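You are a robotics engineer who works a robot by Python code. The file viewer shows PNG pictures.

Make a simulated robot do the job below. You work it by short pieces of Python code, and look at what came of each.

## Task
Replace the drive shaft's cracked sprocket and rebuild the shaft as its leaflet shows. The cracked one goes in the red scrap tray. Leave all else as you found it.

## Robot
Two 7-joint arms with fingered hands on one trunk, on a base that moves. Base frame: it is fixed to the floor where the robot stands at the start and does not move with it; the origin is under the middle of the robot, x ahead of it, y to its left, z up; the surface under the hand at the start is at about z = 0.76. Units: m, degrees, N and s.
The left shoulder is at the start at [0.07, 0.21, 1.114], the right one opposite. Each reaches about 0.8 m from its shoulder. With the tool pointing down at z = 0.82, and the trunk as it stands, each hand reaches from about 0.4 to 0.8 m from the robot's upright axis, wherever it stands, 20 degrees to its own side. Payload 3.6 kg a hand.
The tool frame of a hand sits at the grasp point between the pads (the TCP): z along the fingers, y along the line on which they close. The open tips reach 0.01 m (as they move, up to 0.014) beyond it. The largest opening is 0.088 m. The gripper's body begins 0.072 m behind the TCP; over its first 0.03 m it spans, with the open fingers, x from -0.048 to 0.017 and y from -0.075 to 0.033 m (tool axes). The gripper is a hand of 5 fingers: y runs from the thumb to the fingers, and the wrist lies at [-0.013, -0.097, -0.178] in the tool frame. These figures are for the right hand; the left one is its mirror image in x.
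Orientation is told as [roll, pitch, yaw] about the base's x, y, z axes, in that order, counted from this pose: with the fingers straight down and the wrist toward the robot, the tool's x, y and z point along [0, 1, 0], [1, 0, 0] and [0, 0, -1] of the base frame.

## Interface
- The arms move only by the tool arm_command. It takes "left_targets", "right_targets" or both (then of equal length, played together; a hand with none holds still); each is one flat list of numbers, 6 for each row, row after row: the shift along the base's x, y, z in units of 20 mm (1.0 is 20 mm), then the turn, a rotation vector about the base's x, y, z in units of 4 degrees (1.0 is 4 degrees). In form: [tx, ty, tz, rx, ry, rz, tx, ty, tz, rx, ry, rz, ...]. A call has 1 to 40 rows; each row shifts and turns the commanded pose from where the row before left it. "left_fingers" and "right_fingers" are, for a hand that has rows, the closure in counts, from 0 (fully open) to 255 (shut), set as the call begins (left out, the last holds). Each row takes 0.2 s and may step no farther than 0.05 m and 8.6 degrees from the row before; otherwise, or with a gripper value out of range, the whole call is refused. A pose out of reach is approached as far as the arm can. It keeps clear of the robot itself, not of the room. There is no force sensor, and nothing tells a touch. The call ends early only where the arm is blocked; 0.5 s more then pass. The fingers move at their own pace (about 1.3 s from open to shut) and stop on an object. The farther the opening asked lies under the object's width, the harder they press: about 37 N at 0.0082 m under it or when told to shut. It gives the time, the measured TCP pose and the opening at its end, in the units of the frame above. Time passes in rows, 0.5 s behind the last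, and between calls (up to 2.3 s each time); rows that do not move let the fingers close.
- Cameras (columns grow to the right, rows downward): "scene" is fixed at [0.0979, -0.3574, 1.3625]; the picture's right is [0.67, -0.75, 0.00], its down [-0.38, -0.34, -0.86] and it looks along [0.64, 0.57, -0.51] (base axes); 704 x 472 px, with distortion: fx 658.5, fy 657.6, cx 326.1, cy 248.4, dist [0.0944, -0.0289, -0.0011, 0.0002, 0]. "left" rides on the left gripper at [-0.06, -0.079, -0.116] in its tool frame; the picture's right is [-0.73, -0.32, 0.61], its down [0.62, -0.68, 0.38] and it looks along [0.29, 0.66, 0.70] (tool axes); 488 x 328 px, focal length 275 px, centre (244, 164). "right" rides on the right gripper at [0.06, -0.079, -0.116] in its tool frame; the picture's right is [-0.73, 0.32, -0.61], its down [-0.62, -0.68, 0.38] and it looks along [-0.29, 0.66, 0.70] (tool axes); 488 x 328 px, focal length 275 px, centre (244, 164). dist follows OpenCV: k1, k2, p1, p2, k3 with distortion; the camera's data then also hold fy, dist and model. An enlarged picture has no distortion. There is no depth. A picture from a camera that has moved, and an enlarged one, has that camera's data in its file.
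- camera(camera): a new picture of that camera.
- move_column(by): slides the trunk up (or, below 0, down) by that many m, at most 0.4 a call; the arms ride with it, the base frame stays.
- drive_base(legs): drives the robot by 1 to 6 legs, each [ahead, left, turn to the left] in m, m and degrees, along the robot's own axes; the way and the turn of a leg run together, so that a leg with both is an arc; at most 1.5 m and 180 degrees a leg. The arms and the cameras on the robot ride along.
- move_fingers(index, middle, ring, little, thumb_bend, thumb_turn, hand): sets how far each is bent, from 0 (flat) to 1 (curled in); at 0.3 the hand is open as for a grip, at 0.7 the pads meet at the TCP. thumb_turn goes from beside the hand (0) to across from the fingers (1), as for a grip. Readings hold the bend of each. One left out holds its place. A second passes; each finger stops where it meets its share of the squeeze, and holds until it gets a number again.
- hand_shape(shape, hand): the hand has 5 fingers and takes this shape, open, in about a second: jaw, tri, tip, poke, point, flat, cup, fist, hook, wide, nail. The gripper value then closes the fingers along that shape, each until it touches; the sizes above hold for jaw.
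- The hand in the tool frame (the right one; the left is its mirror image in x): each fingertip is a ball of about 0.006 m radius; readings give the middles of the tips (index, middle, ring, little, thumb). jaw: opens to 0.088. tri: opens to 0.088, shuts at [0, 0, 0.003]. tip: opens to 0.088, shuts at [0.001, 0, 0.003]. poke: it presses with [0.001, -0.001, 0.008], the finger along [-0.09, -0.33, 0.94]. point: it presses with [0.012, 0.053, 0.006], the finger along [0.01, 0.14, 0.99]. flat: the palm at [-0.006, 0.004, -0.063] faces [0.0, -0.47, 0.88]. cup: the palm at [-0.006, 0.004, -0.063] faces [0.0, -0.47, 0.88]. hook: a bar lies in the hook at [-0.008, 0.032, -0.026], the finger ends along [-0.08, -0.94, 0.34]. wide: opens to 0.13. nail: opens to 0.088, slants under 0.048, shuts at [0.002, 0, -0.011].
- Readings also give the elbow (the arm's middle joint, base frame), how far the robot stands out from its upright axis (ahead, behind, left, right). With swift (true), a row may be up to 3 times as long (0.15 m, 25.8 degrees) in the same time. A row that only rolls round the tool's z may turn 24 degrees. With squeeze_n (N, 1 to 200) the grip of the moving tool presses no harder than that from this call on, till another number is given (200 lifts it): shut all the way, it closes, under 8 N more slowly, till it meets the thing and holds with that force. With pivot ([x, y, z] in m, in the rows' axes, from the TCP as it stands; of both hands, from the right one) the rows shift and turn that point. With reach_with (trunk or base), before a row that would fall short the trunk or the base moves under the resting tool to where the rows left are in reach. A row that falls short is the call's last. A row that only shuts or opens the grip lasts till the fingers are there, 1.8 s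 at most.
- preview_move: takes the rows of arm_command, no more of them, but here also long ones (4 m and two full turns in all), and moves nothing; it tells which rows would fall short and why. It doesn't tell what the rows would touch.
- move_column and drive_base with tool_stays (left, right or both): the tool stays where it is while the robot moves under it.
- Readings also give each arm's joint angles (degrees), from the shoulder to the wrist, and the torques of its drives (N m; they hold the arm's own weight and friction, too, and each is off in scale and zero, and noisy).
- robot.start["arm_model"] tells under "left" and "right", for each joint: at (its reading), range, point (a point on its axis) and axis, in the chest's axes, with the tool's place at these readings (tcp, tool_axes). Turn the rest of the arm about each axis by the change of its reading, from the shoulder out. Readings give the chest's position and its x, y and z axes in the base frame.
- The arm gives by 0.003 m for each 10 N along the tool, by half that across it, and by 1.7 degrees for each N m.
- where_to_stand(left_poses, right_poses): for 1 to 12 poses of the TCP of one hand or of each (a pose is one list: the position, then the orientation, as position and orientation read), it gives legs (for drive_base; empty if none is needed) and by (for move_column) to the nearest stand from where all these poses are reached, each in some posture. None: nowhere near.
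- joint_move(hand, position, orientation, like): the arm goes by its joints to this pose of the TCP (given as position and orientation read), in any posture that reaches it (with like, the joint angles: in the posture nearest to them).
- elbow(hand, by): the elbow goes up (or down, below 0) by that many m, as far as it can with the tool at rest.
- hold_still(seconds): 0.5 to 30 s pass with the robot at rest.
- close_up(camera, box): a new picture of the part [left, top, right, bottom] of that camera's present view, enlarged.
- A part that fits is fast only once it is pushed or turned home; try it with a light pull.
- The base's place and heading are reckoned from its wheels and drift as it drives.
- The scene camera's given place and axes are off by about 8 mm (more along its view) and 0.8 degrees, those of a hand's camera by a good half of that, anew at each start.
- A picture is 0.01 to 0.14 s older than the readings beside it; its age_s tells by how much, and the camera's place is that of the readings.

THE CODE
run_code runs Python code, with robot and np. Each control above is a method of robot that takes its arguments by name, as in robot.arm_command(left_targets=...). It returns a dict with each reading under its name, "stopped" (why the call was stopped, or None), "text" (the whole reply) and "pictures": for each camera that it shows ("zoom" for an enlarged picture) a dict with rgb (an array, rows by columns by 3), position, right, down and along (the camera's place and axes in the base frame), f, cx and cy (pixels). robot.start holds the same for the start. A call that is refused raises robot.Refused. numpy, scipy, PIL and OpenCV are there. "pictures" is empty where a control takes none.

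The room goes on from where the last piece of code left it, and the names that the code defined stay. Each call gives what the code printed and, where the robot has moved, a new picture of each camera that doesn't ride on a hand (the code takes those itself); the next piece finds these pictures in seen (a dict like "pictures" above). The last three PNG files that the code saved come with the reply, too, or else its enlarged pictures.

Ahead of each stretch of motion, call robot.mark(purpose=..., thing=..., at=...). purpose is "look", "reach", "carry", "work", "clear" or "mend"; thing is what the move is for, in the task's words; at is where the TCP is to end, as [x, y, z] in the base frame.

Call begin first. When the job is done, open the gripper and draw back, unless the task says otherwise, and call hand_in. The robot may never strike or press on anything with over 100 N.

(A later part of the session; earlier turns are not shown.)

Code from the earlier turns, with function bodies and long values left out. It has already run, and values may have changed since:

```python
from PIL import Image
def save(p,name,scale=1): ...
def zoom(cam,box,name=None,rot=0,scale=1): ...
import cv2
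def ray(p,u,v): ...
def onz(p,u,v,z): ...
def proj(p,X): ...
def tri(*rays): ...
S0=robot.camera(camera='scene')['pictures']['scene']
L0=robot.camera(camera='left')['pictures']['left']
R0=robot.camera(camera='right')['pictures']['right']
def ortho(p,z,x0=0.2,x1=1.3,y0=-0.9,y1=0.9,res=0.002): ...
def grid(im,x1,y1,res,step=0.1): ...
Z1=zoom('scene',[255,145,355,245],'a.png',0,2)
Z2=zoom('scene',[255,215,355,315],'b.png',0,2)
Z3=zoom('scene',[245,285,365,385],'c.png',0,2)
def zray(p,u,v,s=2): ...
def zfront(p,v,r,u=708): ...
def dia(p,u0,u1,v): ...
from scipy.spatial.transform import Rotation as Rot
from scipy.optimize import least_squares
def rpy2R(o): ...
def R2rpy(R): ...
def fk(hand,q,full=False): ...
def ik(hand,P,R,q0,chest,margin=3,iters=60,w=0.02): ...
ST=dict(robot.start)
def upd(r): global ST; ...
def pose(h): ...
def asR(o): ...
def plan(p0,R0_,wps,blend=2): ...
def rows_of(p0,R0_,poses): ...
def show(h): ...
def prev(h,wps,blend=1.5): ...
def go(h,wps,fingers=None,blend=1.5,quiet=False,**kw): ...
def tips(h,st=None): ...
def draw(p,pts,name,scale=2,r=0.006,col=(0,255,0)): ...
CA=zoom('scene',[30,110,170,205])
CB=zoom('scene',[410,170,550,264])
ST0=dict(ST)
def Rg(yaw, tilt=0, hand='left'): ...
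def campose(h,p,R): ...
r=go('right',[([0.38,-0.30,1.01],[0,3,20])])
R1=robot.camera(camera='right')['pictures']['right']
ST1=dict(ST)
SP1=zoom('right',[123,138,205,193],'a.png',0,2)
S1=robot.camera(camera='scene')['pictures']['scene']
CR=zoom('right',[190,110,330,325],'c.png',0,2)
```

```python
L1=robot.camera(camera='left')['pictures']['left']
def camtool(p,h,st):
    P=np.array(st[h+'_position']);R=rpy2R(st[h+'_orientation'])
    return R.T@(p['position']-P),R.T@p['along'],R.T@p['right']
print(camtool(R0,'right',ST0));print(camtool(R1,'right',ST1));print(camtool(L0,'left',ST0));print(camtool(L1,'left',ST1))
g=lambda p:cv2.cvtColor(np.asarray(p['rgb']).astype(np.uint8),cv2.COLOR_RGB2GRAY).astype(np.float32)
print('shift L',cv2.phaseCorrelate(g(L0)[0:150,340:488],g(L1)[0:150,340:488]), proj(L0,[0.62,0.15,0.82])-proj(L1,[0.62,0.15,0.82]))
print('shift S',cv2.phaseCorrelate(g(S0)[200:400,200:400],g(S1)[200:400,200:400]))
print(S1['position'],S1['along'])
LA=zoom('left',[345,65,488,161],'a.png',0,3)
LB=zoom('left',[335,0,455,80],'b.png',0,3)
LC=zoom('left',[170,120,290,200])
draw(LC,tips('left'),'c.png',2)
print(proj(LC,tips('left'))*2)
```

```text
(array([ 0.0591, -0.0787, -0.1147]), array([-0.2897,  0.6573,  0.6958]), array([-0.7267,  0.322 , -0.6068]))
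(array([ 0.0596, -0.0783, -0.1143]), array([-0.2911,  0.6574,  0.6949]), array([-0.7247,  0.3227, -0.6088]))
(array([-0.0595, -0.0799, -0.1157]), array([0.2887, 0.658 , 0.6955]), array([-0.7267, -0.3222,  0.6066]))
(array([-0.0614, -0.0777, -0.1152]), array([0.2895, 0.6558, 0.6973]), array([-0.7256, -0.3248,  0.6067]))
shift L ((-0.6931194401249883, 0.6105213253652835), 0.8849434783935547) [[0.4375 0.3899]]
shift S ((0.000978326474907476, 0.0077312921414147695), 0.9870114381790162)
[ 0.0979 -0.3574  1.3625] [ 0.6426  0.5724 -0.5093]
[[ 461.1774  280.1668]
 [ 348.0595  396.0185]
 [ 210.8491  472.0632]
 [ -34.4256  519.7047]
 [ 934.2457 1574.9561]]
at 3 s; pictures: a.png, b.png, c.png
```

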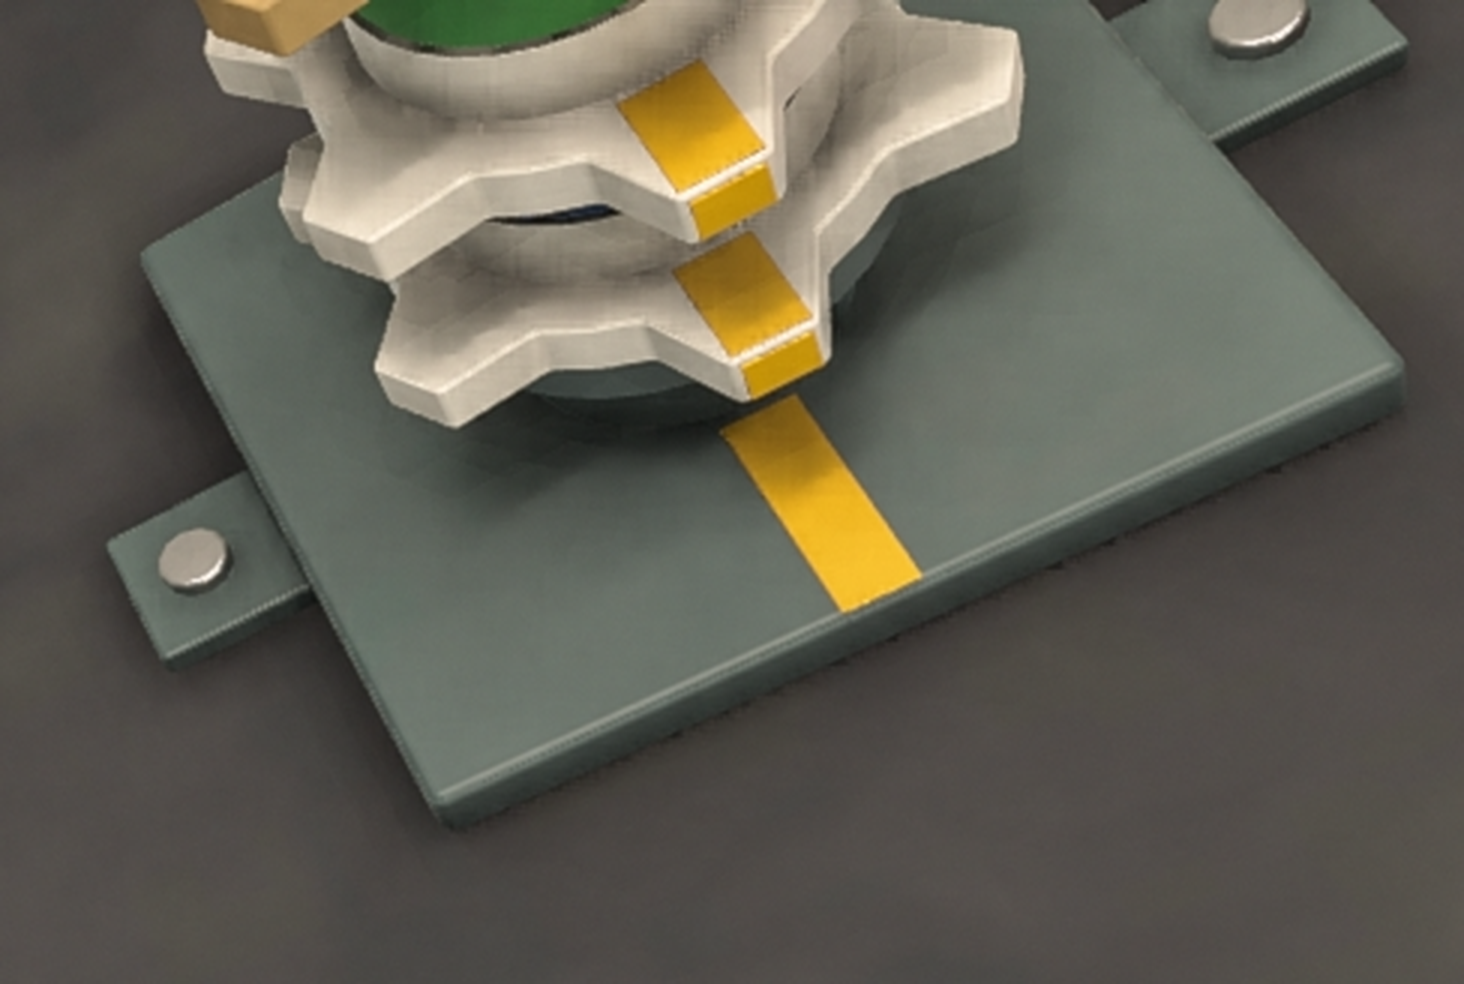

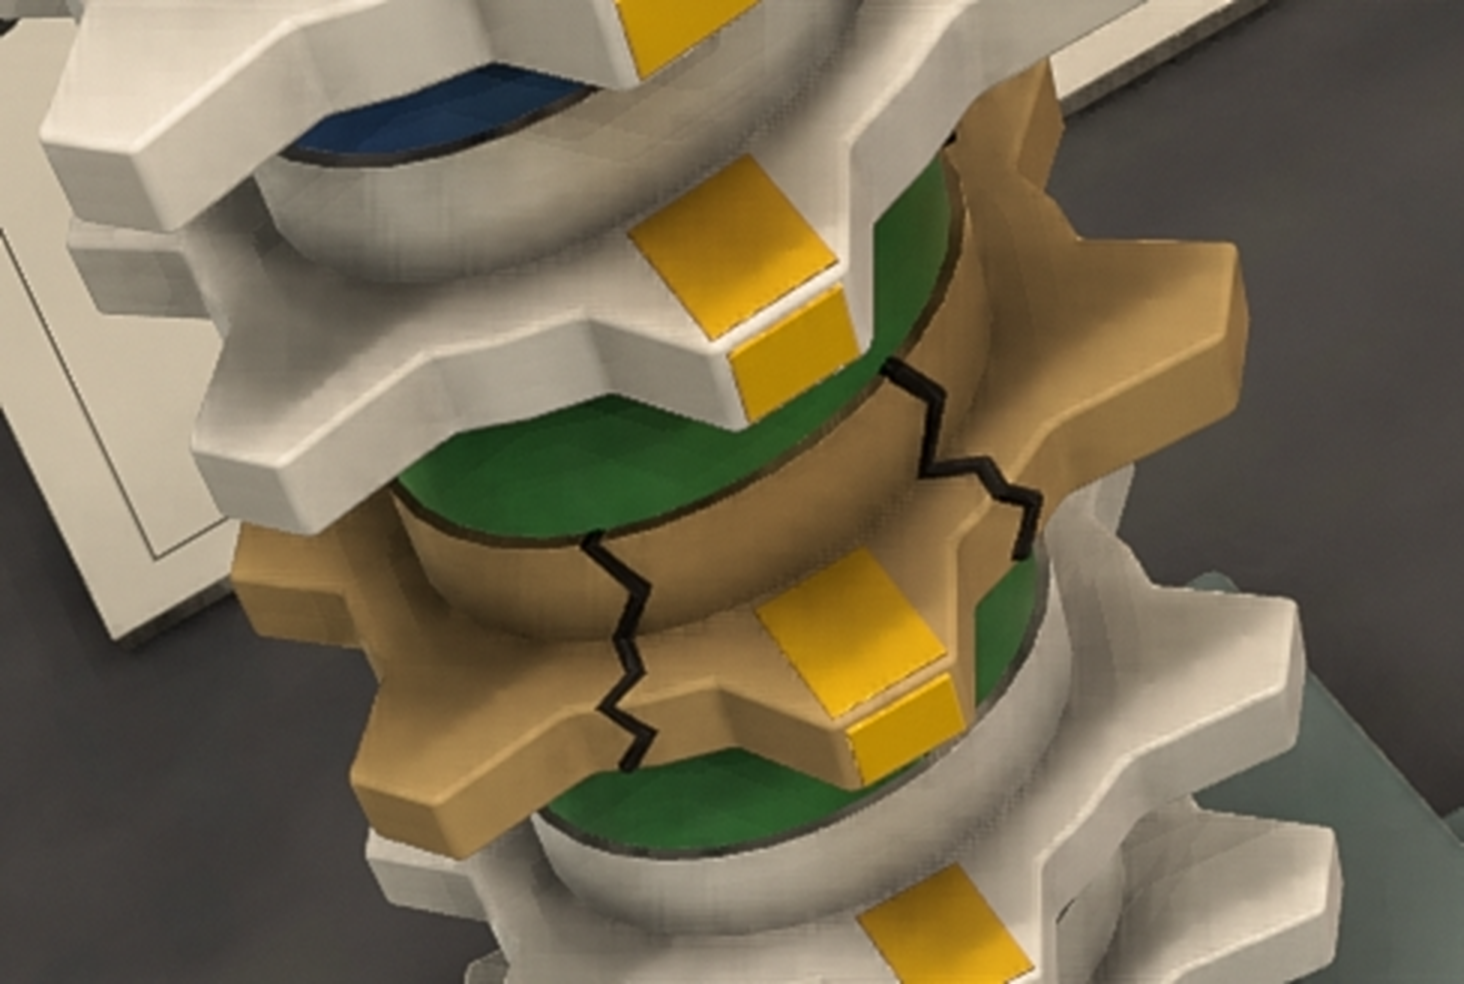

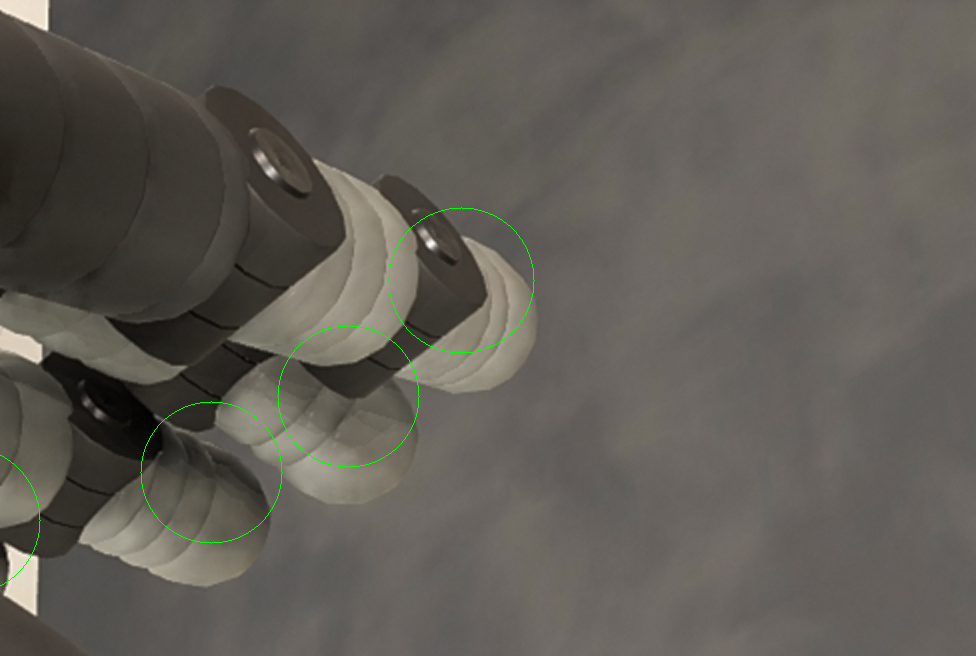

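```python
# nominal camera mounts in the tool frame
def orthon(M):
    U,_,V=np.linalg.svd(M);return U@V
MNT={'left':(np.array([-0.0600,-0.0787,-0.1152]),orthon(np.array([[-0.7262,-0.3229,0.6070],[0.6233,-0.6816,0.3835],[0.2897,0.6571,0.6959]]).T))}
F=np.diag([-1,1,1.])
MNT['right']=(F@MNT['left'][0],orthon((F@MNT['left'][1])*np.array([-1,1,1])))
print(MNT['right'][1].T, np.linalg.det(MNT['left'][1]))
CMD={'left':(np.array([0.4642,0.3285,1.0223]),rpy2R([0,0.05,0])),'right':(np.array([0.38,-0.30,1.01]),rpy2R([0,3,20]))}
VIEWS={}   # name -> (camera, tool p, tool R)
VIEWS['S']=('scene',None,None)
VIEWS['L0']=('left',*CMD['left']);VIEWS['R1']=('right',*CMD['right']);VIEWS['R0']=('right',np.array([0.5585,-0.1088,1.0856]),rpy2R([0,0.05,0]))
SR=orthon(np.array([S0['right'],S0['down'],S0['along']]).T);SPOS=np.array(S0['position'])
OBS=[]  # (view, normalized xy, feature, sigma(rad))
def nrm(p,u,v):
    if 'dist' in p:
        K=np.array([[p['f'],0,p['cx']],[0,p['fy'],p['cy']],[0,0,1.]]);return cv2.undistortPoints(np.array([[[u,v]]],float),K,np.array(p['dist'],float))[0,0]
    return np.array([(u-p['cx'])/p['f'],(v-p['cy'])/p['f']])
def add(view,p,s,d,sig=1.0):
    for k,(u,v) in d.items(): OBS.append((view,nrm(p,u/s,v/s),k,sig/p['f']))
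def quad(n,pts): return {n+k:x for k,x in zip(('o+','o-','i-','i+'),pts)}
add('S',Z3,2,{**quad('st',[(374,591),(406,627),(595,550),(563,516)]),**quad('m3',[(458,344),(489,378),(580,344),(548,311)]),**quad('m5',[(454,158),(485,190),(578,156),(546,124)])})
add('S',Z2,2,{**quad('m7',[(449,569),(480,599),(575,565),(543,536)]),**quad('m9',[(442,299),(474,328),(572,296),(538,269)]),'lf':(1323,712),'lfi':(1373,706)})
add('L0',LA,3,{**quad('st',[(844,612),(922,574),(795,395),(721,433)]),**quad('m3',[(733,360),(812,319),(752,232),(674,273)]),**quad('m5',[(679,193),(765,149),(703,61),(618,105)])},0.6)
add('L0',LB,3,{**quad('m7',[(835,718),(947,652),(867,548),(756,609)]),**quad('m9',[(714,341),(838,260),(750,154),(627,234)]),'lf':(114,640),'lfi':(157,559)},0.6)
add('R0',R0,2,{'lf':(114,121),'lfi':(130,123),'lr':(406,525)},0.7)
add('R1',R1,2,{'lr':(463,267)},0.7)
add('S',Z3,2,{'boltR':(958,751)},1.5);add('L0',LA,3,{'boltR':(1257,15)},1.5);add('R0',R0,2,{'boltR':(11,314)},1)
TIPOBS=[] # (view seen from, xy, view of the hand, tip in tool frame, sigma)
def addtip(view,p,s,hview,tipsT,d,sig):
    for i,(u,v) in d.items(): TIPOBS.append((view,nrm(p,u/s,v/s),hview,np.array(tipsT[i]),sig/p['f']))
addtip('S',CA,2,'L0',ST0['left_fingertips'],{4:(317,752),0:(1070,512)},3)
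addtip('S',CB,2,'R0',ST0['right_fingertips'],{4:(243,728),0:(797,305),1:(944,363),2:(1093,380)},4)
addtip('L0',LC,2,'L0',ST0['left_fingertips'],{0:(463,317),1:(346,432),2:(197,513)},3)
addtip('R1',CR,2,'R1',ST0['right_fingertips'],{0:(502,130),1:(544,168),2:(595,198),4:(348,590)},2.5)
CAL={c:np.zeros(6) for c in('scene','left','right')};VOFF={};FEAT={}
def toolpose(v,voff=None):
    c,p,R=VIEWS[v];o=(voff or VOFF).get(v,np.zeros(6));return p+o[:3],Rot.from_rotvec(o[3:]).as_matrix()@R
def camfrom(c,p,R,cal=None):
    d=(cal or CAL)[c]
    if c=='scene':P,Q=SPOS,SR
    else:P,Q=p+R@MNT[c][0],R@MNT[c][1]
    return P+Q@d[:3],Q@Rot.from_rotvec(d[3:]).as_matrix()
def viewcam(v,cal=None,voff=None):
    c=VIEWS[v][0]
    return camfrom(c,*((None,None) if c=='scene' else toolpose(v,voff)),cal)
def fix(p,v):
    P,Q=viewcam(v);q=dict(p);q.update(position=P,right=Q[:,0],down=Q[:,1],along=Q[:,2]);return q
def BA(verbose=True):
    global CAL,VOFF,FEAT
    names=sorted({o[2] for o in OBS if sum(x[2]==o[2] for x in OBS)>1});hv=[v for v in VIEWS if v!='S' and (any(o[0]==v for o in OBS) or any(o[0]==v or o[2]==v for o in TIPOBS))]
    for n in names:
        if n not in FEAT:
            rs=[]
            for v,xy,k,s in OBS:
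                if k==n:P,Q=viewcam(v);d=Q@np.r_[xy,1];rs.append((P,d/np.linalg.norm(d)))
            FEAT[n]=tri(*rs)[0]
    cs=['scene','left','right']
    x0=np.r_[np.concatenate([CAL[c] for c in cs]),np.concatenate([VOFF.get(v,np.zeros(6)) for v in hv]),np.concatenate([FEAT[n] for n in names])]
    def un(x):
        return {c:x[6*i:6*i+6] for i,c in enumerate(cs)},{v:x[18+6*i:24+6*i] for i,v in enumerate(hv)},{n:x[18+6*len(hv)+3*i:21+6*len(hv)+3*i] for i,n in enumerate(names)}
    ob=[o for o in OBS if o[2] in names]
    def res(x):
        cal,vo,ft=un(x);cams={v:viewcam(v,cal,vo) for v in hv+['S']};r=[]
        for v,xy,k,s in ob:
            P,Q=cams[v];c=Q.T@(ft[k]-P);r.append((c[:2]/c[2]-xy)/s)
        for v,xy,h,t,s in TIPOBS:
            P,Q=cams[v];p,R=toolpose(h,vo);c=Q.T@(p+R@t-P);r.append((c[:2]/c[2]-xy)/s)
        r.append(cal['scene']/np.array([.006,.006,.012,.01,.01,.01]))
        for c in('left','right'):r.append(cal[c]/np.array([.003,.003,.005,.006,.006,.006]))
        for v in hv:r.append(vo[v]/np.array([.0005]*3+[.002]*3))
        return np.concatenate(r)
    s=least_squares(res,x0,x_scale=0.002,loss='soft_l1',f_scale=2.5)
    CAL,vo,ft=un(s.x);VOFF.update(vo);FEAT.update(ft)
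    r=res(s.x);n=2*len(ob);m=2*len(TIPOBS)
    cov=np.linalg.inv(s.jac.T@s.jac);sd=un(np.sqrt(np.diag(cov)))
    if verbose:
        print('rms feat %.2f tips %.2f'%(r[:n].std(),r[n:n+m].std()),'worst',[(ob[i][0],ob[i][2],round(float(np.hypot(*r[2*i:2*i+2])),1)) for i in np.argsort(-np.hypot(r[0:n:2],r[1:n:2]))[:4]],'tips',r[n:n+m].round(1))
        for c in cs:print(c,CAL[c][:3]*1000,np.degrees(CAL[c][3:]))
        print({v:(VOFF[v][:3]*1000).round(1).tolist() for v in hv})
    return sd[2]
sd=BA()
for n in FEAT:print(n,FEAT[n],(sd[n]*1000).round(1))
```

```text
[[-0.7262  0.3228 -0.607 ]
 [-0.6234 -0.6814  0.3836]
 [-0.2898  0.6569  0.696 ]] 1.0
rms feat 0.32 tips 0.50 worst [('R0', 'lfi', 1.9), ('R0', 'lf', 1.0), ('S', 'm7o-', 0.9), ('S', 'm3o+', 0.7)] tips [-0.2  0.2 -0.   0.3  0.3 -1.   0.9  0.9 -0.2  0.1 -1.3 -0.1 -0.4 -0.4
 -0.4  0.3  0.7 -0.2  0.3  0.2  0.2 -0.1  0.2  0.3 -0.3 -0.4]
scene [-2.7601 -0.4498  9.0591] [-0.6752  0.279  -0.795 ]
left [ 0.5031 -3.8176  6.4042] [0.1597 0.0476 0.0118]
right [-2.9843  0.0164 -5.1045] [-0.0269 -0.5842 -0.003 ]
{'L0': [0.1, -0.0, 0.0], 'R1': [0.0, -0.0, 0.0], 'R0': [-0.1, 0.0, -0.1]}
boltR [0.6123 0.0857 0.77  ] [1.7 1.3 2.3]
lf [0.784  0.1566 0.7687] [2.8 1.7 3.1]
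lfi [0.7844 0.1466 0.7745] [2.8 1.7 3. ]
lr [ 0.6472 -0.2348  0.7574] [2.4 1.7 3.7]
m3i+ [0.6074 0.1608 0.811 ] [1.5 1.2 1.9]
m3i- [0.6053 0.1523 0.8108] [1.5 1.2 1.9]
m3o+ [0.5931 0.1648 0.8109] [1.4 1.2 1.9]
m3o- [0.5911 0.1563 0.8106] [1.4 1.2 1.8]
m5i+ [0.6077 0.1608 0.8437] [1.4 1.1 1.7]
m5i- [0.6054 0.1523 0.8435] [1.4 1.1 1.7]
m5o+ [0.5935 0.1647 0.8435] [1.3 1.1 1.6]
m5o- [0.5913 0.1564 0.8433] [1.3 1.1 1.6]
m7i+ [0.6081 0.1608 0.8861] [1.3 1.1 1.5]
m7i- [0.6056 0.1524 0.886 ] [1.2 1.  1.5]
m7o+ [0.5938 0.1647 0.8857] [1.2 1.  1.4]
m7o- [0.5915 0.1563 0.8859] [1.2 1.  1.4]
m9i+ [0.6084 0.1611 0.9286] [1.1 1.  1.3]
m9i- [0.606  0.1525 0.9288] [1.1 1.  1.3]
m9o+ [0.5939 0.1649 0.9285] [1.1 1.  1.2]
m9o- [0.5917 0.1564 0.9287] [1.1 1.  1.2]
sti+ [0.6093 0.1604 0.7725] [1.6 1.3 2.2]
sti- [0.6072 0.1517 0.7724] [1.6 1.3 2.2]
sto+ [0.5787 0.1685 0.7725] [1.5 1.3 2.1]
sto- [0.5768 0.1597 0.7722] [1.5 1.2 2.1]
at 3 s; pictures: none, as the robot has not moved
```

```python
def azim(p,u,v,s=2):
    o,d=ray(p,u/s,v/s);return np.arctan2(d[1],d[0])
def shaft_geom():
    global AX,PSI
    z1,z2=fix(Z1,'S'),fix(Z2,'S');o=z1['position']
    outs=np.mean([FEAT[m+k] for m in('m5','m7','m9') for k in('o+','o-')],0);ins=np.mean([FEAT[m+k] for m in('m5','m7','m9') for k in('i+','i-')],0)
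    so=(FEAT['sto+']+FEAT['sto-'])/2;si=(FEAT['sti+']+FEAT['sti-'])/2
    PSI=np.degrees(np.arctan2(*(si-so)[1::-1]));print('psi',PSI,np.degrees(np.arctan2(*(ins-outs)[1::-1])))
    e=np.array([np.cos(np.radians(PSI)),np.sin(np.radians(PSI))]);A=[]
    parts=[('cap',z1,612,802,170,140,261),('nut',z1,555,860,300,312,431),('bearing',z1,506,909,440,464,576),('red',z1,560,853,540,576,610),('brass',z1,525,891,580,624,693),('hub11',z1,532,883,660,693,770),('hub9',z2,537,878,220,244,322),('green',z2,548,868,410,400,514),('hub7',z2,542,874,470,519,592),('hub5',z2,546,871,720,778,848)]
    for n,p,u0,u1,vm,vt,vb in parts:
        a0,a1=azim(p,u0,vm),azim(p,u1,vm);a=(a0+a1)/2;d=np.array([np.cos(a),np.sin(a)])
        t=np.linalg.solve(np.c_[d,-e],ins[:2]-o[:2]);X=o[:2]+t[0]*d;rr=t[0]*np.sin(abs(a0-a1)/2)
        def zf(v):
            oo,dd=ray(p,(u0+u1)/4,v/2);return oo[2]+dd[2]/np.hypot(*dd[:2])*(t[0]-rr)
        print(n,X,'dia %.4f top %.4f bot %.4f'%(2*rr,zf(vt),zf(vb)));A.append(X)
    AX=np.mean(A,0);oo,dd=ray(z1,353.5,31);print(AX,'cap top',oo[2]+dd[2]/np.hypot(*dd[:2])*np.linalg.norm(AX-o[:2]))
shaft_geom()
z3=fix(Z3,'S');B=onz(z3,583/2,833/2,0.7724);oo,dd=ray(z3,583/2,878/2);print('table',oo[2]+dd[2]/np.hypot(*dd[:2])*np.linalg.norm(B[:2]-oo[:2]))
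s1=fix(S1,'S')
print([onz(s1,u,v,0.763)[:2] for u,v in ((66,229),(213,470),(362,155))])
print('tray',[onz(fix(R1,'R1'),u/2,v/2,0.797)[:2] for u,v in ((105,14),(295,25),(380,190),(205,232))],tri(ray(s1,381,384),ray(fix(R1,'R1'),146,13),ray(fix(R0,'R0'),64,195)))
sp=fix(SP1,'R1');c=np.array([onz(sp,u/2,v/2,0.783) for u,v in((427,195),(627,190),(667,384),(467,398))]);print(c,c.mean(0),np.linalg.norm(c-np.roll(c,1,0),axis=1),np.degrees(np.arctan2(*(c[1]+c[2]-c[0]-c[3])[1::-1])))
```

```text
psi -14.783972126989154 -15.347582485801217
cap [0.6304 0.1505] dia 0.0240 top 1.0448 bot 1.0284
nut [0.6304 0.1505] dia 0.0390 top 1.0249 bot 1.0084
bearing [0.6304 0.1505] dia 0.0521 top 1.0071 bot 0.9913
red [0.6302 0.1505] dia 0.0383 top 0.9877 bot 0.9828
brass [0.6304 0.1505] dia 0.0480 top 0.9833 bot 0.9733
hub11 [0.6303 0.1505] dia 0.0464 top 0.9729 bot 0.9615
hub9 [0.6302 0.1505] dia 0.0461 top 0.9409 bot 0.9289
green [0.6302 0.1505] dia 0.0440 top 0.9161 bot 0.8980
hub7 [0.6302 0.1505] dia 0.0460 top 0.8978 bot 0.8859
hub5 [0.6302 0.1505] dia 0.0461 top 0.8550 bot 0.8431
[0.6303 0.1505] cap top 1.0500935424378164
table 0.7641862950576276
[array([0.5689, 0.6796]), array([0.3987, 0.0726]), array([1.1971, 0.5104])]
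tray [array([0.4705, 0.0197]), array([ 0.605, -0.   ]), array([ 0.5804, -0.1516]), array([ 0.4406, -0.1368])] (array([ 0.6037, -0.0005,  0.7956]), [0.001062056234938719, 0.0011184675971671059, 0.00017240554690605106])
[[ 0.4822 -0.2095  0.783 ]
 [ 0.5051 -0.2204  0.783 ]
 [ 0.4941 -0.2432  0.783 ]
 [ 0.4714 -0.2324  0.783 ]] [ 0.4882 -0.2264  0.783 ] [0.0254 0.0253 0.0253 0.0252] -25.398915952364728
at 3 s; pictures: none, as the robot has not moved
```

```python
ERR={'left':[],'right':[]}
def pose(h): return CMD[h][0].copy(),CMD[h][1].copy()
def err(h):
    p,R=CMD[h];return (np.array(ST[h+'_position'])-p)*1000,np.degrees(Rot.from_matrix(rpy2R(ST[h+'_orientation'])@R.T).as_rotvec())
def show(h):
    e,w=err(h)
    print(h,'t',ST['t'],'cmd',CMD[h][0],R2rpy(CMD[h][1]).round(1),'err mm',e.round(1),'deg',w.round(1),'open',ST[h+'_opening'],'q',ST[h+'_joint angles'],'chest z',ST['chest position'][2],'stopped',ST.get('stopped'))
def send(h,poses,fingers=None,quiet=False,**kw):
    p,R=pose(h);rows=rows_of(p,R,poses)
    for i in range(0,len(rows),240):
        a={h+'_targets':rows[i:i+240]}
        if fingers is not None:a[h+'_fingers']=int(fingers)
        r=upd(robot.arm_command(**a,**kw))
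        CMD[h]=poses[min(len(poses),(i+240)//6)-1]
        if r['stopped']:print('STOPPED',r['text']);show(h);raise RuntimeError('stopped')
        e,w=err(h)
        if np.linalg.norm(e)>6 or np.linalg.norm(w)>3:print('OFF',r['text']);show(h);raise RuntimeError('off')
    ERR[h].append(np.r_[err(h)])
    if not quiet:show(h)
    return r
def go(h,wps,fingers=None,blend=1.5,quiet=False,**kw):
    p,R=pose(h);return send(h,plan(p,R,wps,blend),fingers,quiet,**kw)
def grip(h,fingers,n=1,**kw):
    return send(h,[pose(h)]*n,fingers,**kw)
def shot(h,name,box=None,file=None,scale=2):
    if name not in VIEWS: VIEWS[name]=(h,*pose(h))
    p=robot.camera(camera=h)['pictures'][h] if box is None else robot.close_up(camera=h,box=box)['pictures']['zoom']
    if file:save(p,file,scale)
    return p
prev('left',[([0.56,0.22,1.09],[0,0,-10]),([0.6303,0.1505,1.09],[0,0,-15])])
robot.mark(purpose='reach',thing='cap',at=[0.630,0.150,1.040])
r=upd(robot.hand_shape(shape='tip',hand='left'));print(ST['left_bend'],ST['left_fingertips'],ST['left_opening'])
```

```text
8 rows: every row is in reach
left fingertips at the last pose, as now bent (base frame): [[0.675, 0.132, 1.088], [0.68, 0.146, 1.087], [0.683, 0.159, 1.09], [0.685, 0.172, 1.106], [0.581, 0.163, 1.089]]
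[0.31, 0.9, 0.93, 0.91, 0.33, 0.97] [[0.0004, 0.0482, 0.0017], [0.0067, -0.0026, -0.0359], [0.0214, -0.0055, -0.0437], [0.0304, -0.0079, -0.0452], [-0.0004, -0.0499, 0.0014]] 0.0861
at 4 s; pictures: scene
```

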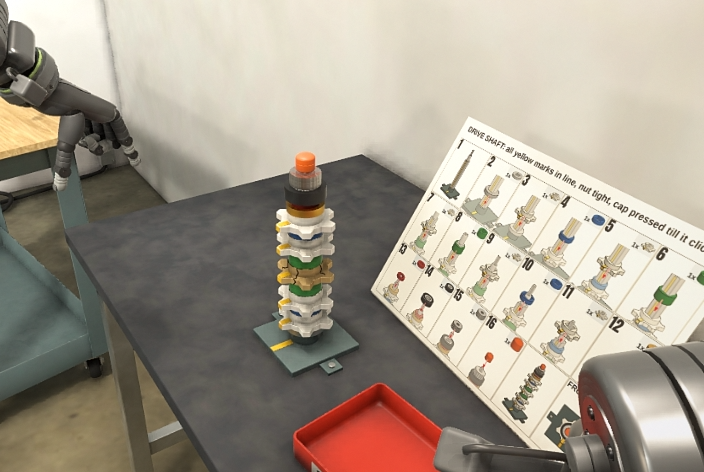

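```python
def cnt(w): return int(np.clip(round(255*(1-w/0.088)),0,255))
go('left',[([0.55,0.235,1.078],[0,0,-8]),([0.6303,0.1505,1.078],[0,0,-15])],fingers=cnt(0.044))
print(ST['left_bend'],ST['left_fingertips'])
L2=shot('left','L2');ST2=dict(ST)
pts=np.r_[CMD['left'][0]+np.array(ST['left_fingertips'])@CMD['left'][1].T,[[*AX,1.0501],[*AX,1.0249]]]
draw(fix(L2,'L2'),pts,'a.png',2)
SZ=zoom('scene',[240,85,370,205]);draw(fix(SZ,'S'),pts,'b.png',2)
```

```text
left t 7.0 cmd [0.6303 0.1505 1.078 ] [  0.   0. -15.] err mm [-0.9  0.1 -0.6] deg [0.  0.  0.2] open 0.0429 q [108.9, 37.5, -92.9, 82.5, 84.4, -68.7, 33.1] chest z 1.1131 stopped None
[0.49, 0.93, 0.95, 0.96, 0.53, 1.0] [[0.0004, 0.0271, 0.0034], [0.0082, -0.0035, -0.0395], [0.0208, -0.0058, -0.0476], [0.0317, -0.0071, -0.0517], [0.0002, -0.0276, 0.0022]]
at 7 s; pictures: scene, a.png, b.png
```

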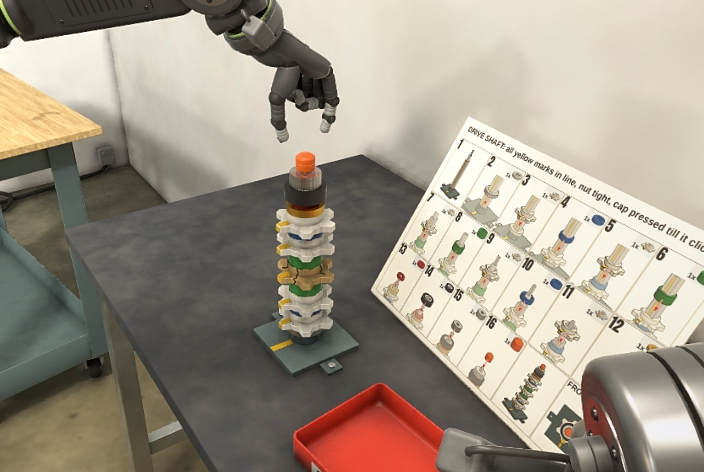

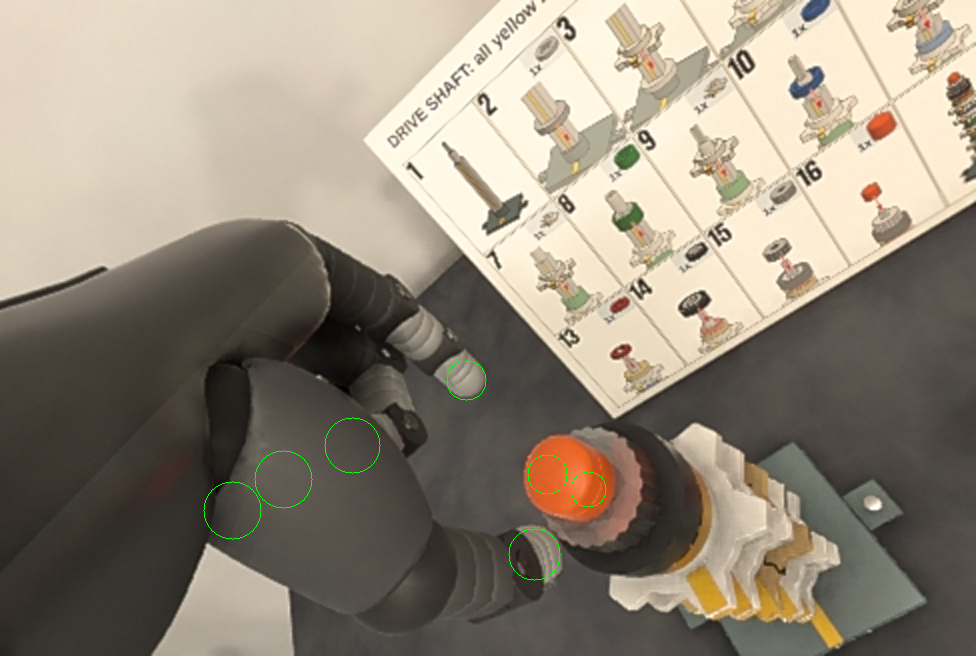

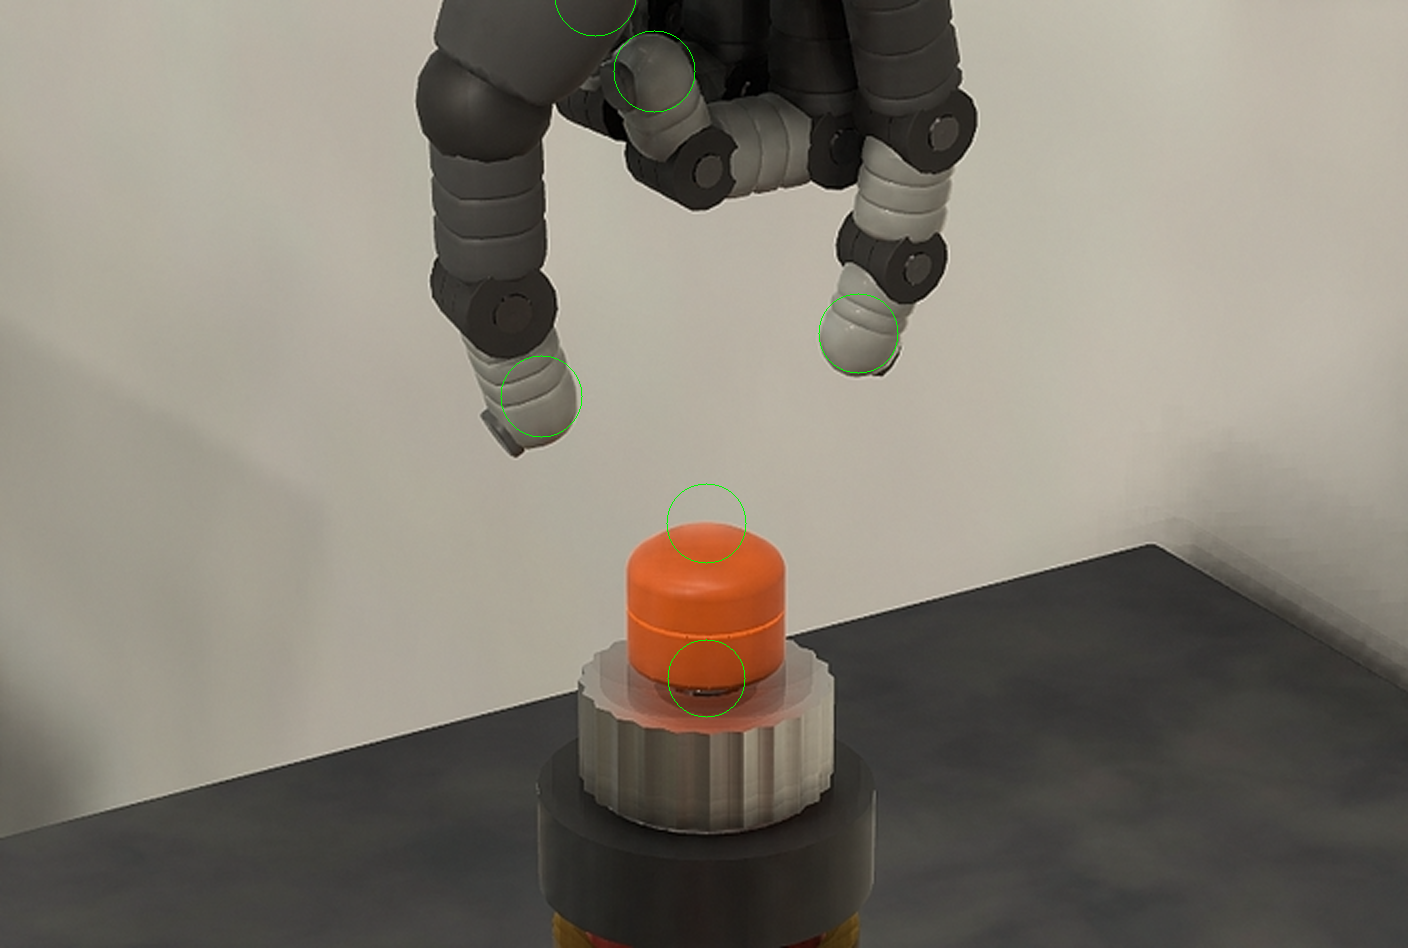

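```python
def circ(c,r,z,n=72,R=None):
    a=np.linspace(0,2*np.pi,n+1);return np.c_[c[0]+r*np.cos(a),c[1]+r*np.sin(a),np.full(n+1,z)]
def over(p,curves,name,scale=2,balls=(),pts=(),col=(0,255,0)):
    im=cv2.resize(np.asarray(p['rgb']).astype(np.uint8),None,fx=scale,fy=scale,interpolation=cv2.INTER_CUBIC)
    for c in curves:
        uv=proj(p,c)*scale-0.5;cv2.polylines(im,[np.round(uv*16).astype(np.int32)],False,col,1,cv2.LINE_AA,4)
    for X in balls:
        uv=proj(p,X)[0]*scale-0.5;d=(X-p['position'])@p['along']
        if d>0.02 and np.abs(uv).max()<1e4:cv2.circle(im,tuple(int(round(x*16)) for x in uv),int(16*0.0062*p['f']/d*scale),(0,255,255),1,cv2.LINE_AA,4)
    for X in pts:
        uv=proj(p,X)[0]*scale-0.5
        if np.abs(uv).max()<1e4:cv2.drawMarker(im,tuple(int(round(x)) for x in uv),(255,0,255),cv2.MARKER_CROSS,9,1)
    Image.fromarray(im).save(name)
def tipsC(h='left'): return CMD[h][0]+np.array(ST[h+'_fingertips'])@CMD[h][1].T
L2a=shot('left','L2',[215,175,365,305]);L2b=shot('left','L2',[335,225,488,328])
cs=[circ(AX,0.012,1.0284),circ(AX,0.012,1.0448),circ(AX,0.0195,1.0249),circ(AX,0.026,1.0071),circ(AX,0.026,0.9913)]
over(fix(L2a,'L2'),cs,'a.png',3,tipsC()[[0,4]],list(FEAT.values()))
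over(fix(L2b,'L2'),[],'b.png',3,[],list(FEAT.values()))
```

```text
at 7 s; pictures: a.png, b.png
```

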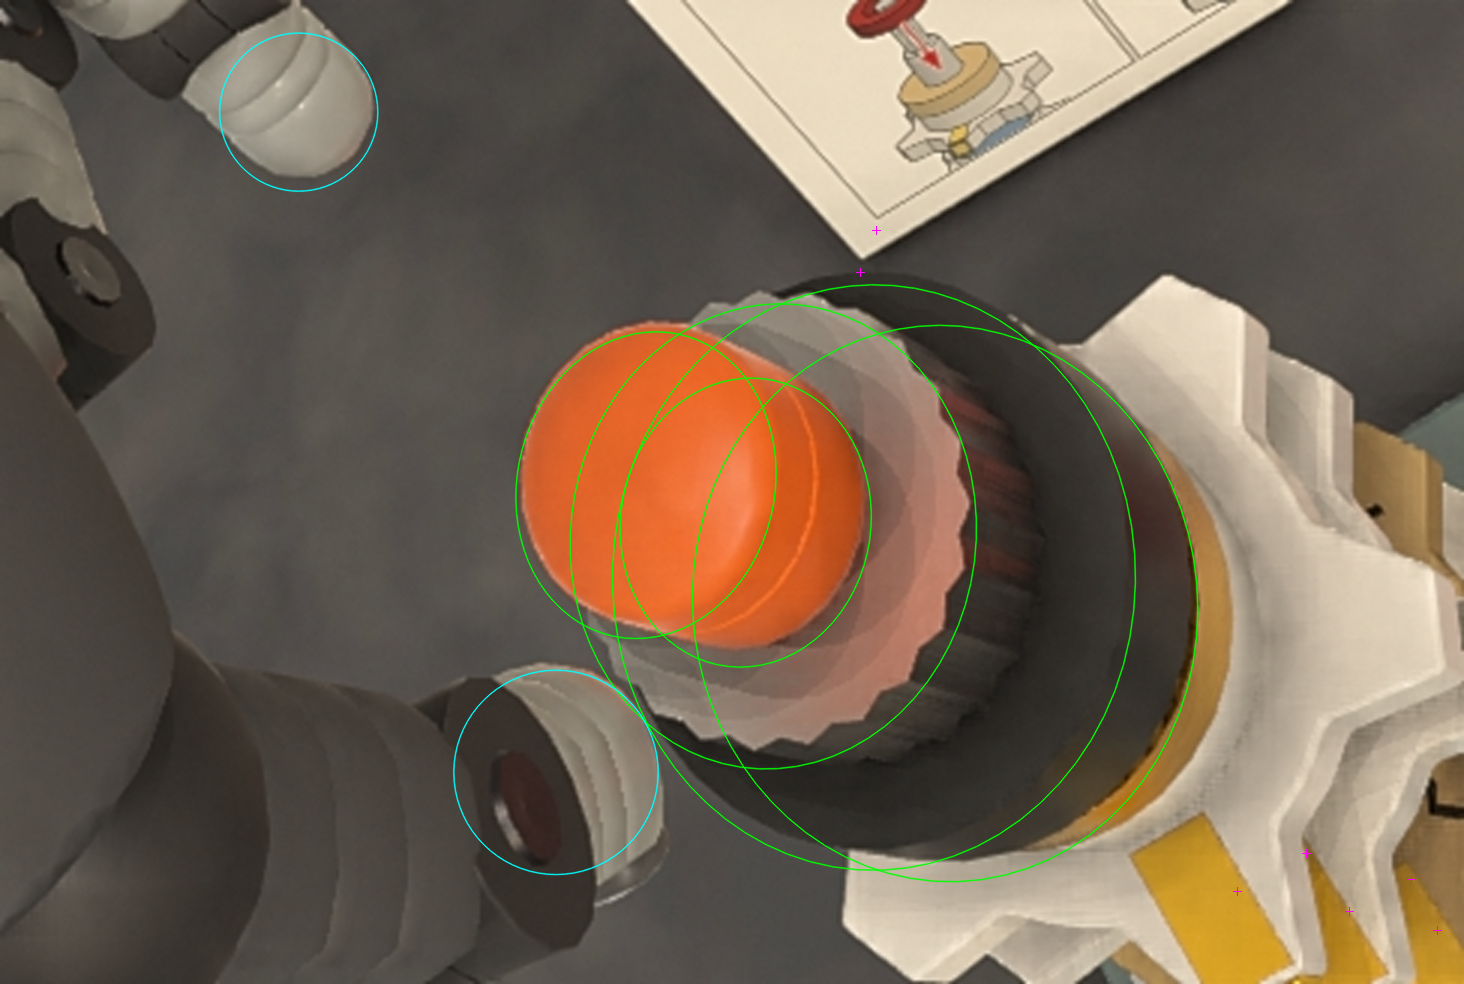

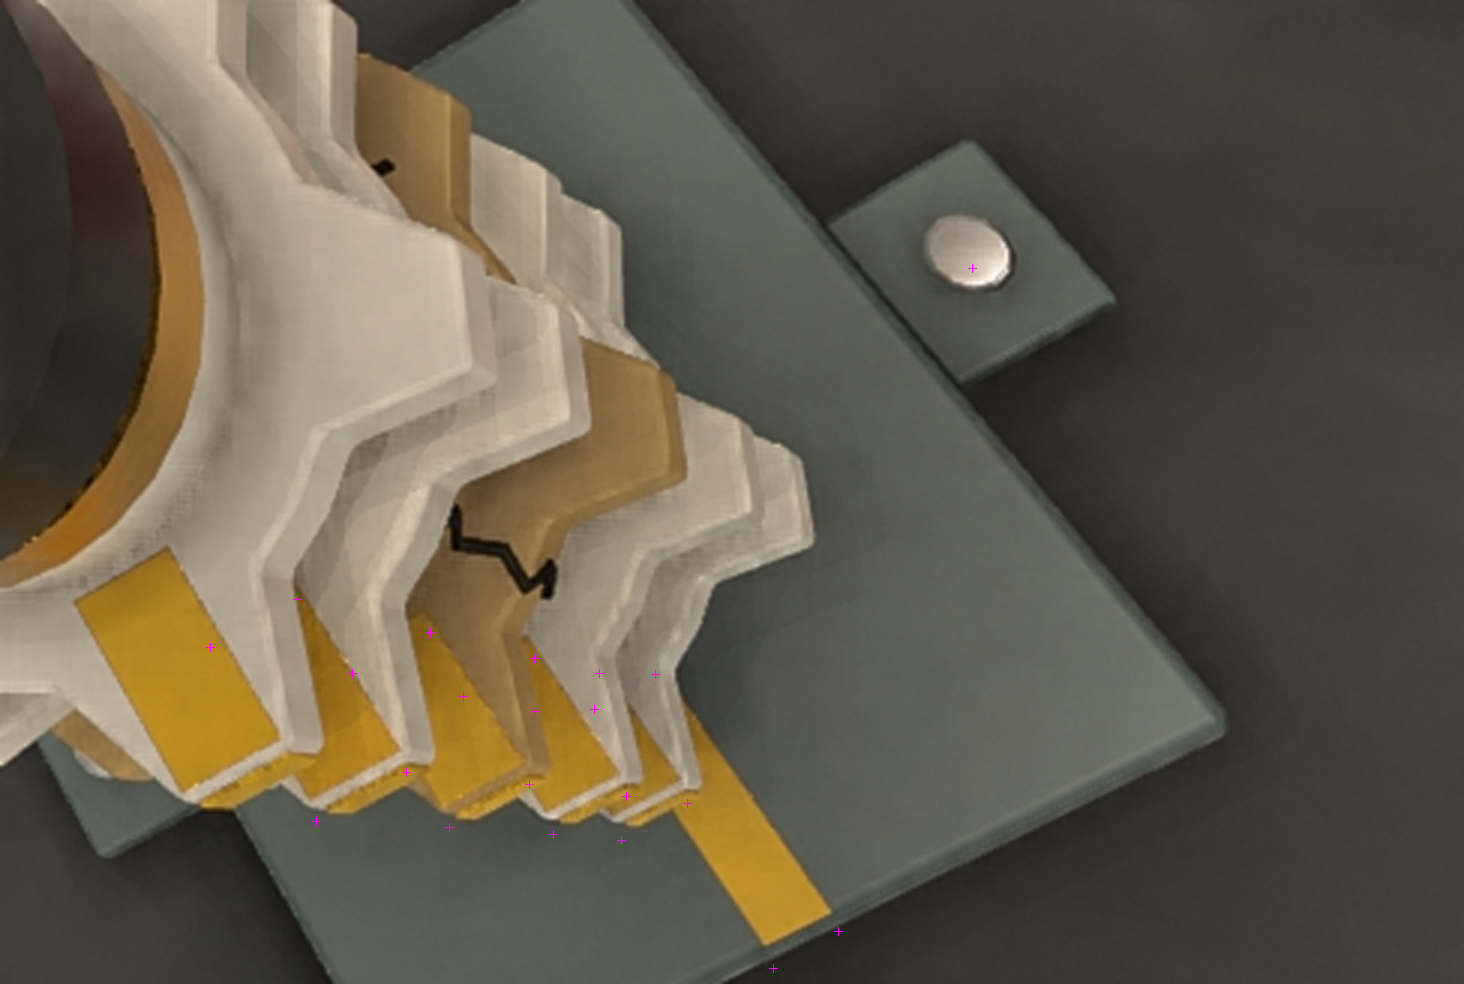

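```python
add('S',Z1,2,quad('m11',[(437,747),(468,775),(568,745),(534,717)]))
add('L2',L2b,3,{**quad('m11',[(185,793),(281,739),(168,547),(75,603)]),'m9o-':(399,754),'m9o+':(310,801),'m7o-':(523,767),'m7o+':(444,807),'m5o-':(619,777),'m5o+':(548,813),'sto-':(831,911),'sto+':(766,946),'boltR':(966,250)},0.7)
add('L2',L2a,3,{'lf':(862,259),'lfi':(877,217)},0.5)
addtip('L2',L2a,3,'L2',ST2['left_fingertips'],{0:(299,105),4:(563,763)},2)
addtip('S',SZ,2,'L2',ST2['left_fingertips'],{0:(859,335),4:(535,404)},2)
sd=BA();shaft_geom();print(sd['m11i+']*1000)
cs=[circ(AX,0.012,1.0284),circ(AX,0.012,1.0448),circ(AX,0.0195,1.0249),circ(AX,0.026,1.0071),circ(AX,0.026,0.9913)]
over(fix(L2a,'L2'),cs,'a.png',2,tipsC()[[0,4]],list(FEAT.values()))
```

```text
rms feat 0.32 tips 0.65 worst [('R0', 'lfi', 1.8), ('R0', 'lf', 1.0), ('S', 'm7o-', 1.0), ('S', 'm3o+', 0.8)] tips [ 0.3  0.5  0.   0.2  0.7 -0.8  0.7  1.  -0.5  0.2 -1.6 -0.  -0.1 -0.7
 -0.  -0.2  1.3 -0.7  0.3  0.1  0.2 -0.1  0.2  0.3 -0.3 -0.3  0.3  0.7
 -1.   0.5 -1.3  0.1  0.9 -1.1]
scene [-4.8273 -2.3208  7.1458] [-0.8258  0.4419 -0.7095]
left [ 0.6457 -4.266   5.7393] [-0.0562 -0.0326  0.1007]
right [-3.1227 -0.1293 -5.0116] [-0.0891 -0.532  -0.0089]
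{'L0': [0.4, -0.0, 0.2], 'R1': [0.0, -0.0, 0.0], 'R0': [-0.0, -0.0, 0.1], 'L2': [-0.3, 0.0, -0.3]}
psi -14.811819072713284 -15.353619479037414
cap [0.6308 0.1505] dia 0.0241 top 1.0447 bot 1.0282
nut [0.6309 0.1505] dia 0.0391 top 1.0247 bot 1.0082
bearing [0.6309 0.1505] dia 0.0523 top 1.0069 bot 0.9910
red [0.6307 0.1505] dia 0.0384 top 0.9874 bot 0.9825
brass [0.6309 0.1505] dia 0.0481 top 0.9830 bot 0.9730
hub11 [0.6308 0.1505] dia 0.0465 top 0.9725 bot 0.9611
hub9 [0.6307 0.1505] dia 0.0462 top 0.9405 bot 0.9284
green [0.6307 0.1505] dia 0.0442 top 0.9155 bot 0.8973
hub7 [0.6307 0.1505] dia 0.0461 top 0.8971 bot 0.8852
hub5 [0.6307 0.1505] dia 0.0463 top 0.8542 bot 0.8422
[0.6308 0.1505] cap top 1.0500082970903675
[0.714  0.6003 0.8152]
at 7 s; pictures: a.png
```

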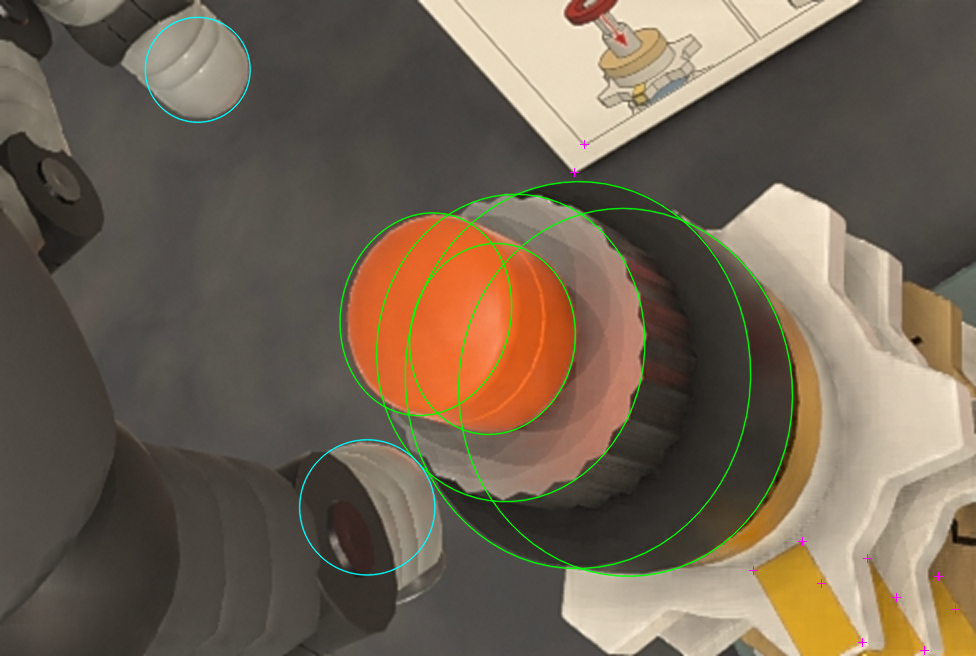

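```python
AXC=np.array([0.6310,0.1503])
go('left',[([*AXC,1.0395],None,0.02)])
grip('left',255,squeeze_n=25)
print(ST['left_bend'],ST['left_fingertips'],ST['left_joint torques'])
def sview(box=[240,100,370,220],name='b.png',curves=(),scale=2,balls=True):
    p=fix(zoom('scene',box),'S');over(p,curves,name,scale,tipsC()[[0,4]] if balls else []);return p
def lview(box=[190,150,340,290],name='a.png',curves=(),scale=2,balls=True,h='left'):
    p=dict(robot.close_up(camera=h,box=box)['pictures']['zoom']) if box else dict(robot.camera(camera=h)['pictures'][h])
    P,Q=camfrom(h,*CMD[h]);p.update(position=P,right=Q[:,0],down=Q[:,1],along=Q[:,2])
    if name:over(p,curves,name,scale,tipsC(h)[[0,4]] if balls else [])
    return p
a=sview(scale=1.5);b=lview()
```

```text
left t 8.2 cmd [0.631  0.1503 1.0395] [  0.   0. -15.] err mm [-2.  -0.1 -0.6] deg [0.  0.  0.2] open 0.0429 q [106.0, 38.8, -95.1, 85.5, 81.5, -64.8, 35.6] chest z 1.114 stopped None
left t 9.9 cmd [0.631  0.1503 1.0395] [  0.   0. -15.] err mm [-1.3  1.4 -1. ] deg [-0.1  0.1  0.3] open 0.0157 q [105.9, 38.9, -95.2, 85.6, 81.3, -64.7, 35.7] chest z 1.1137 stopped None
[0.63, 0.96, 0.98, 0.98, 0.61, 1.0] [[-0.0008, 0.014, 0.0036], [0.007, -0.0036, -0.0438], [0.0215, -0.0057, -0.0495], [0.0294, -0.0065, -0.054], [-0.0001, -0.0146, 0.002]] [15.26, -1.36, 7.5, 0.54, 0.05, 0.74, 0.03]
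at 10 s; pictures: scene, b.png, a.png
```

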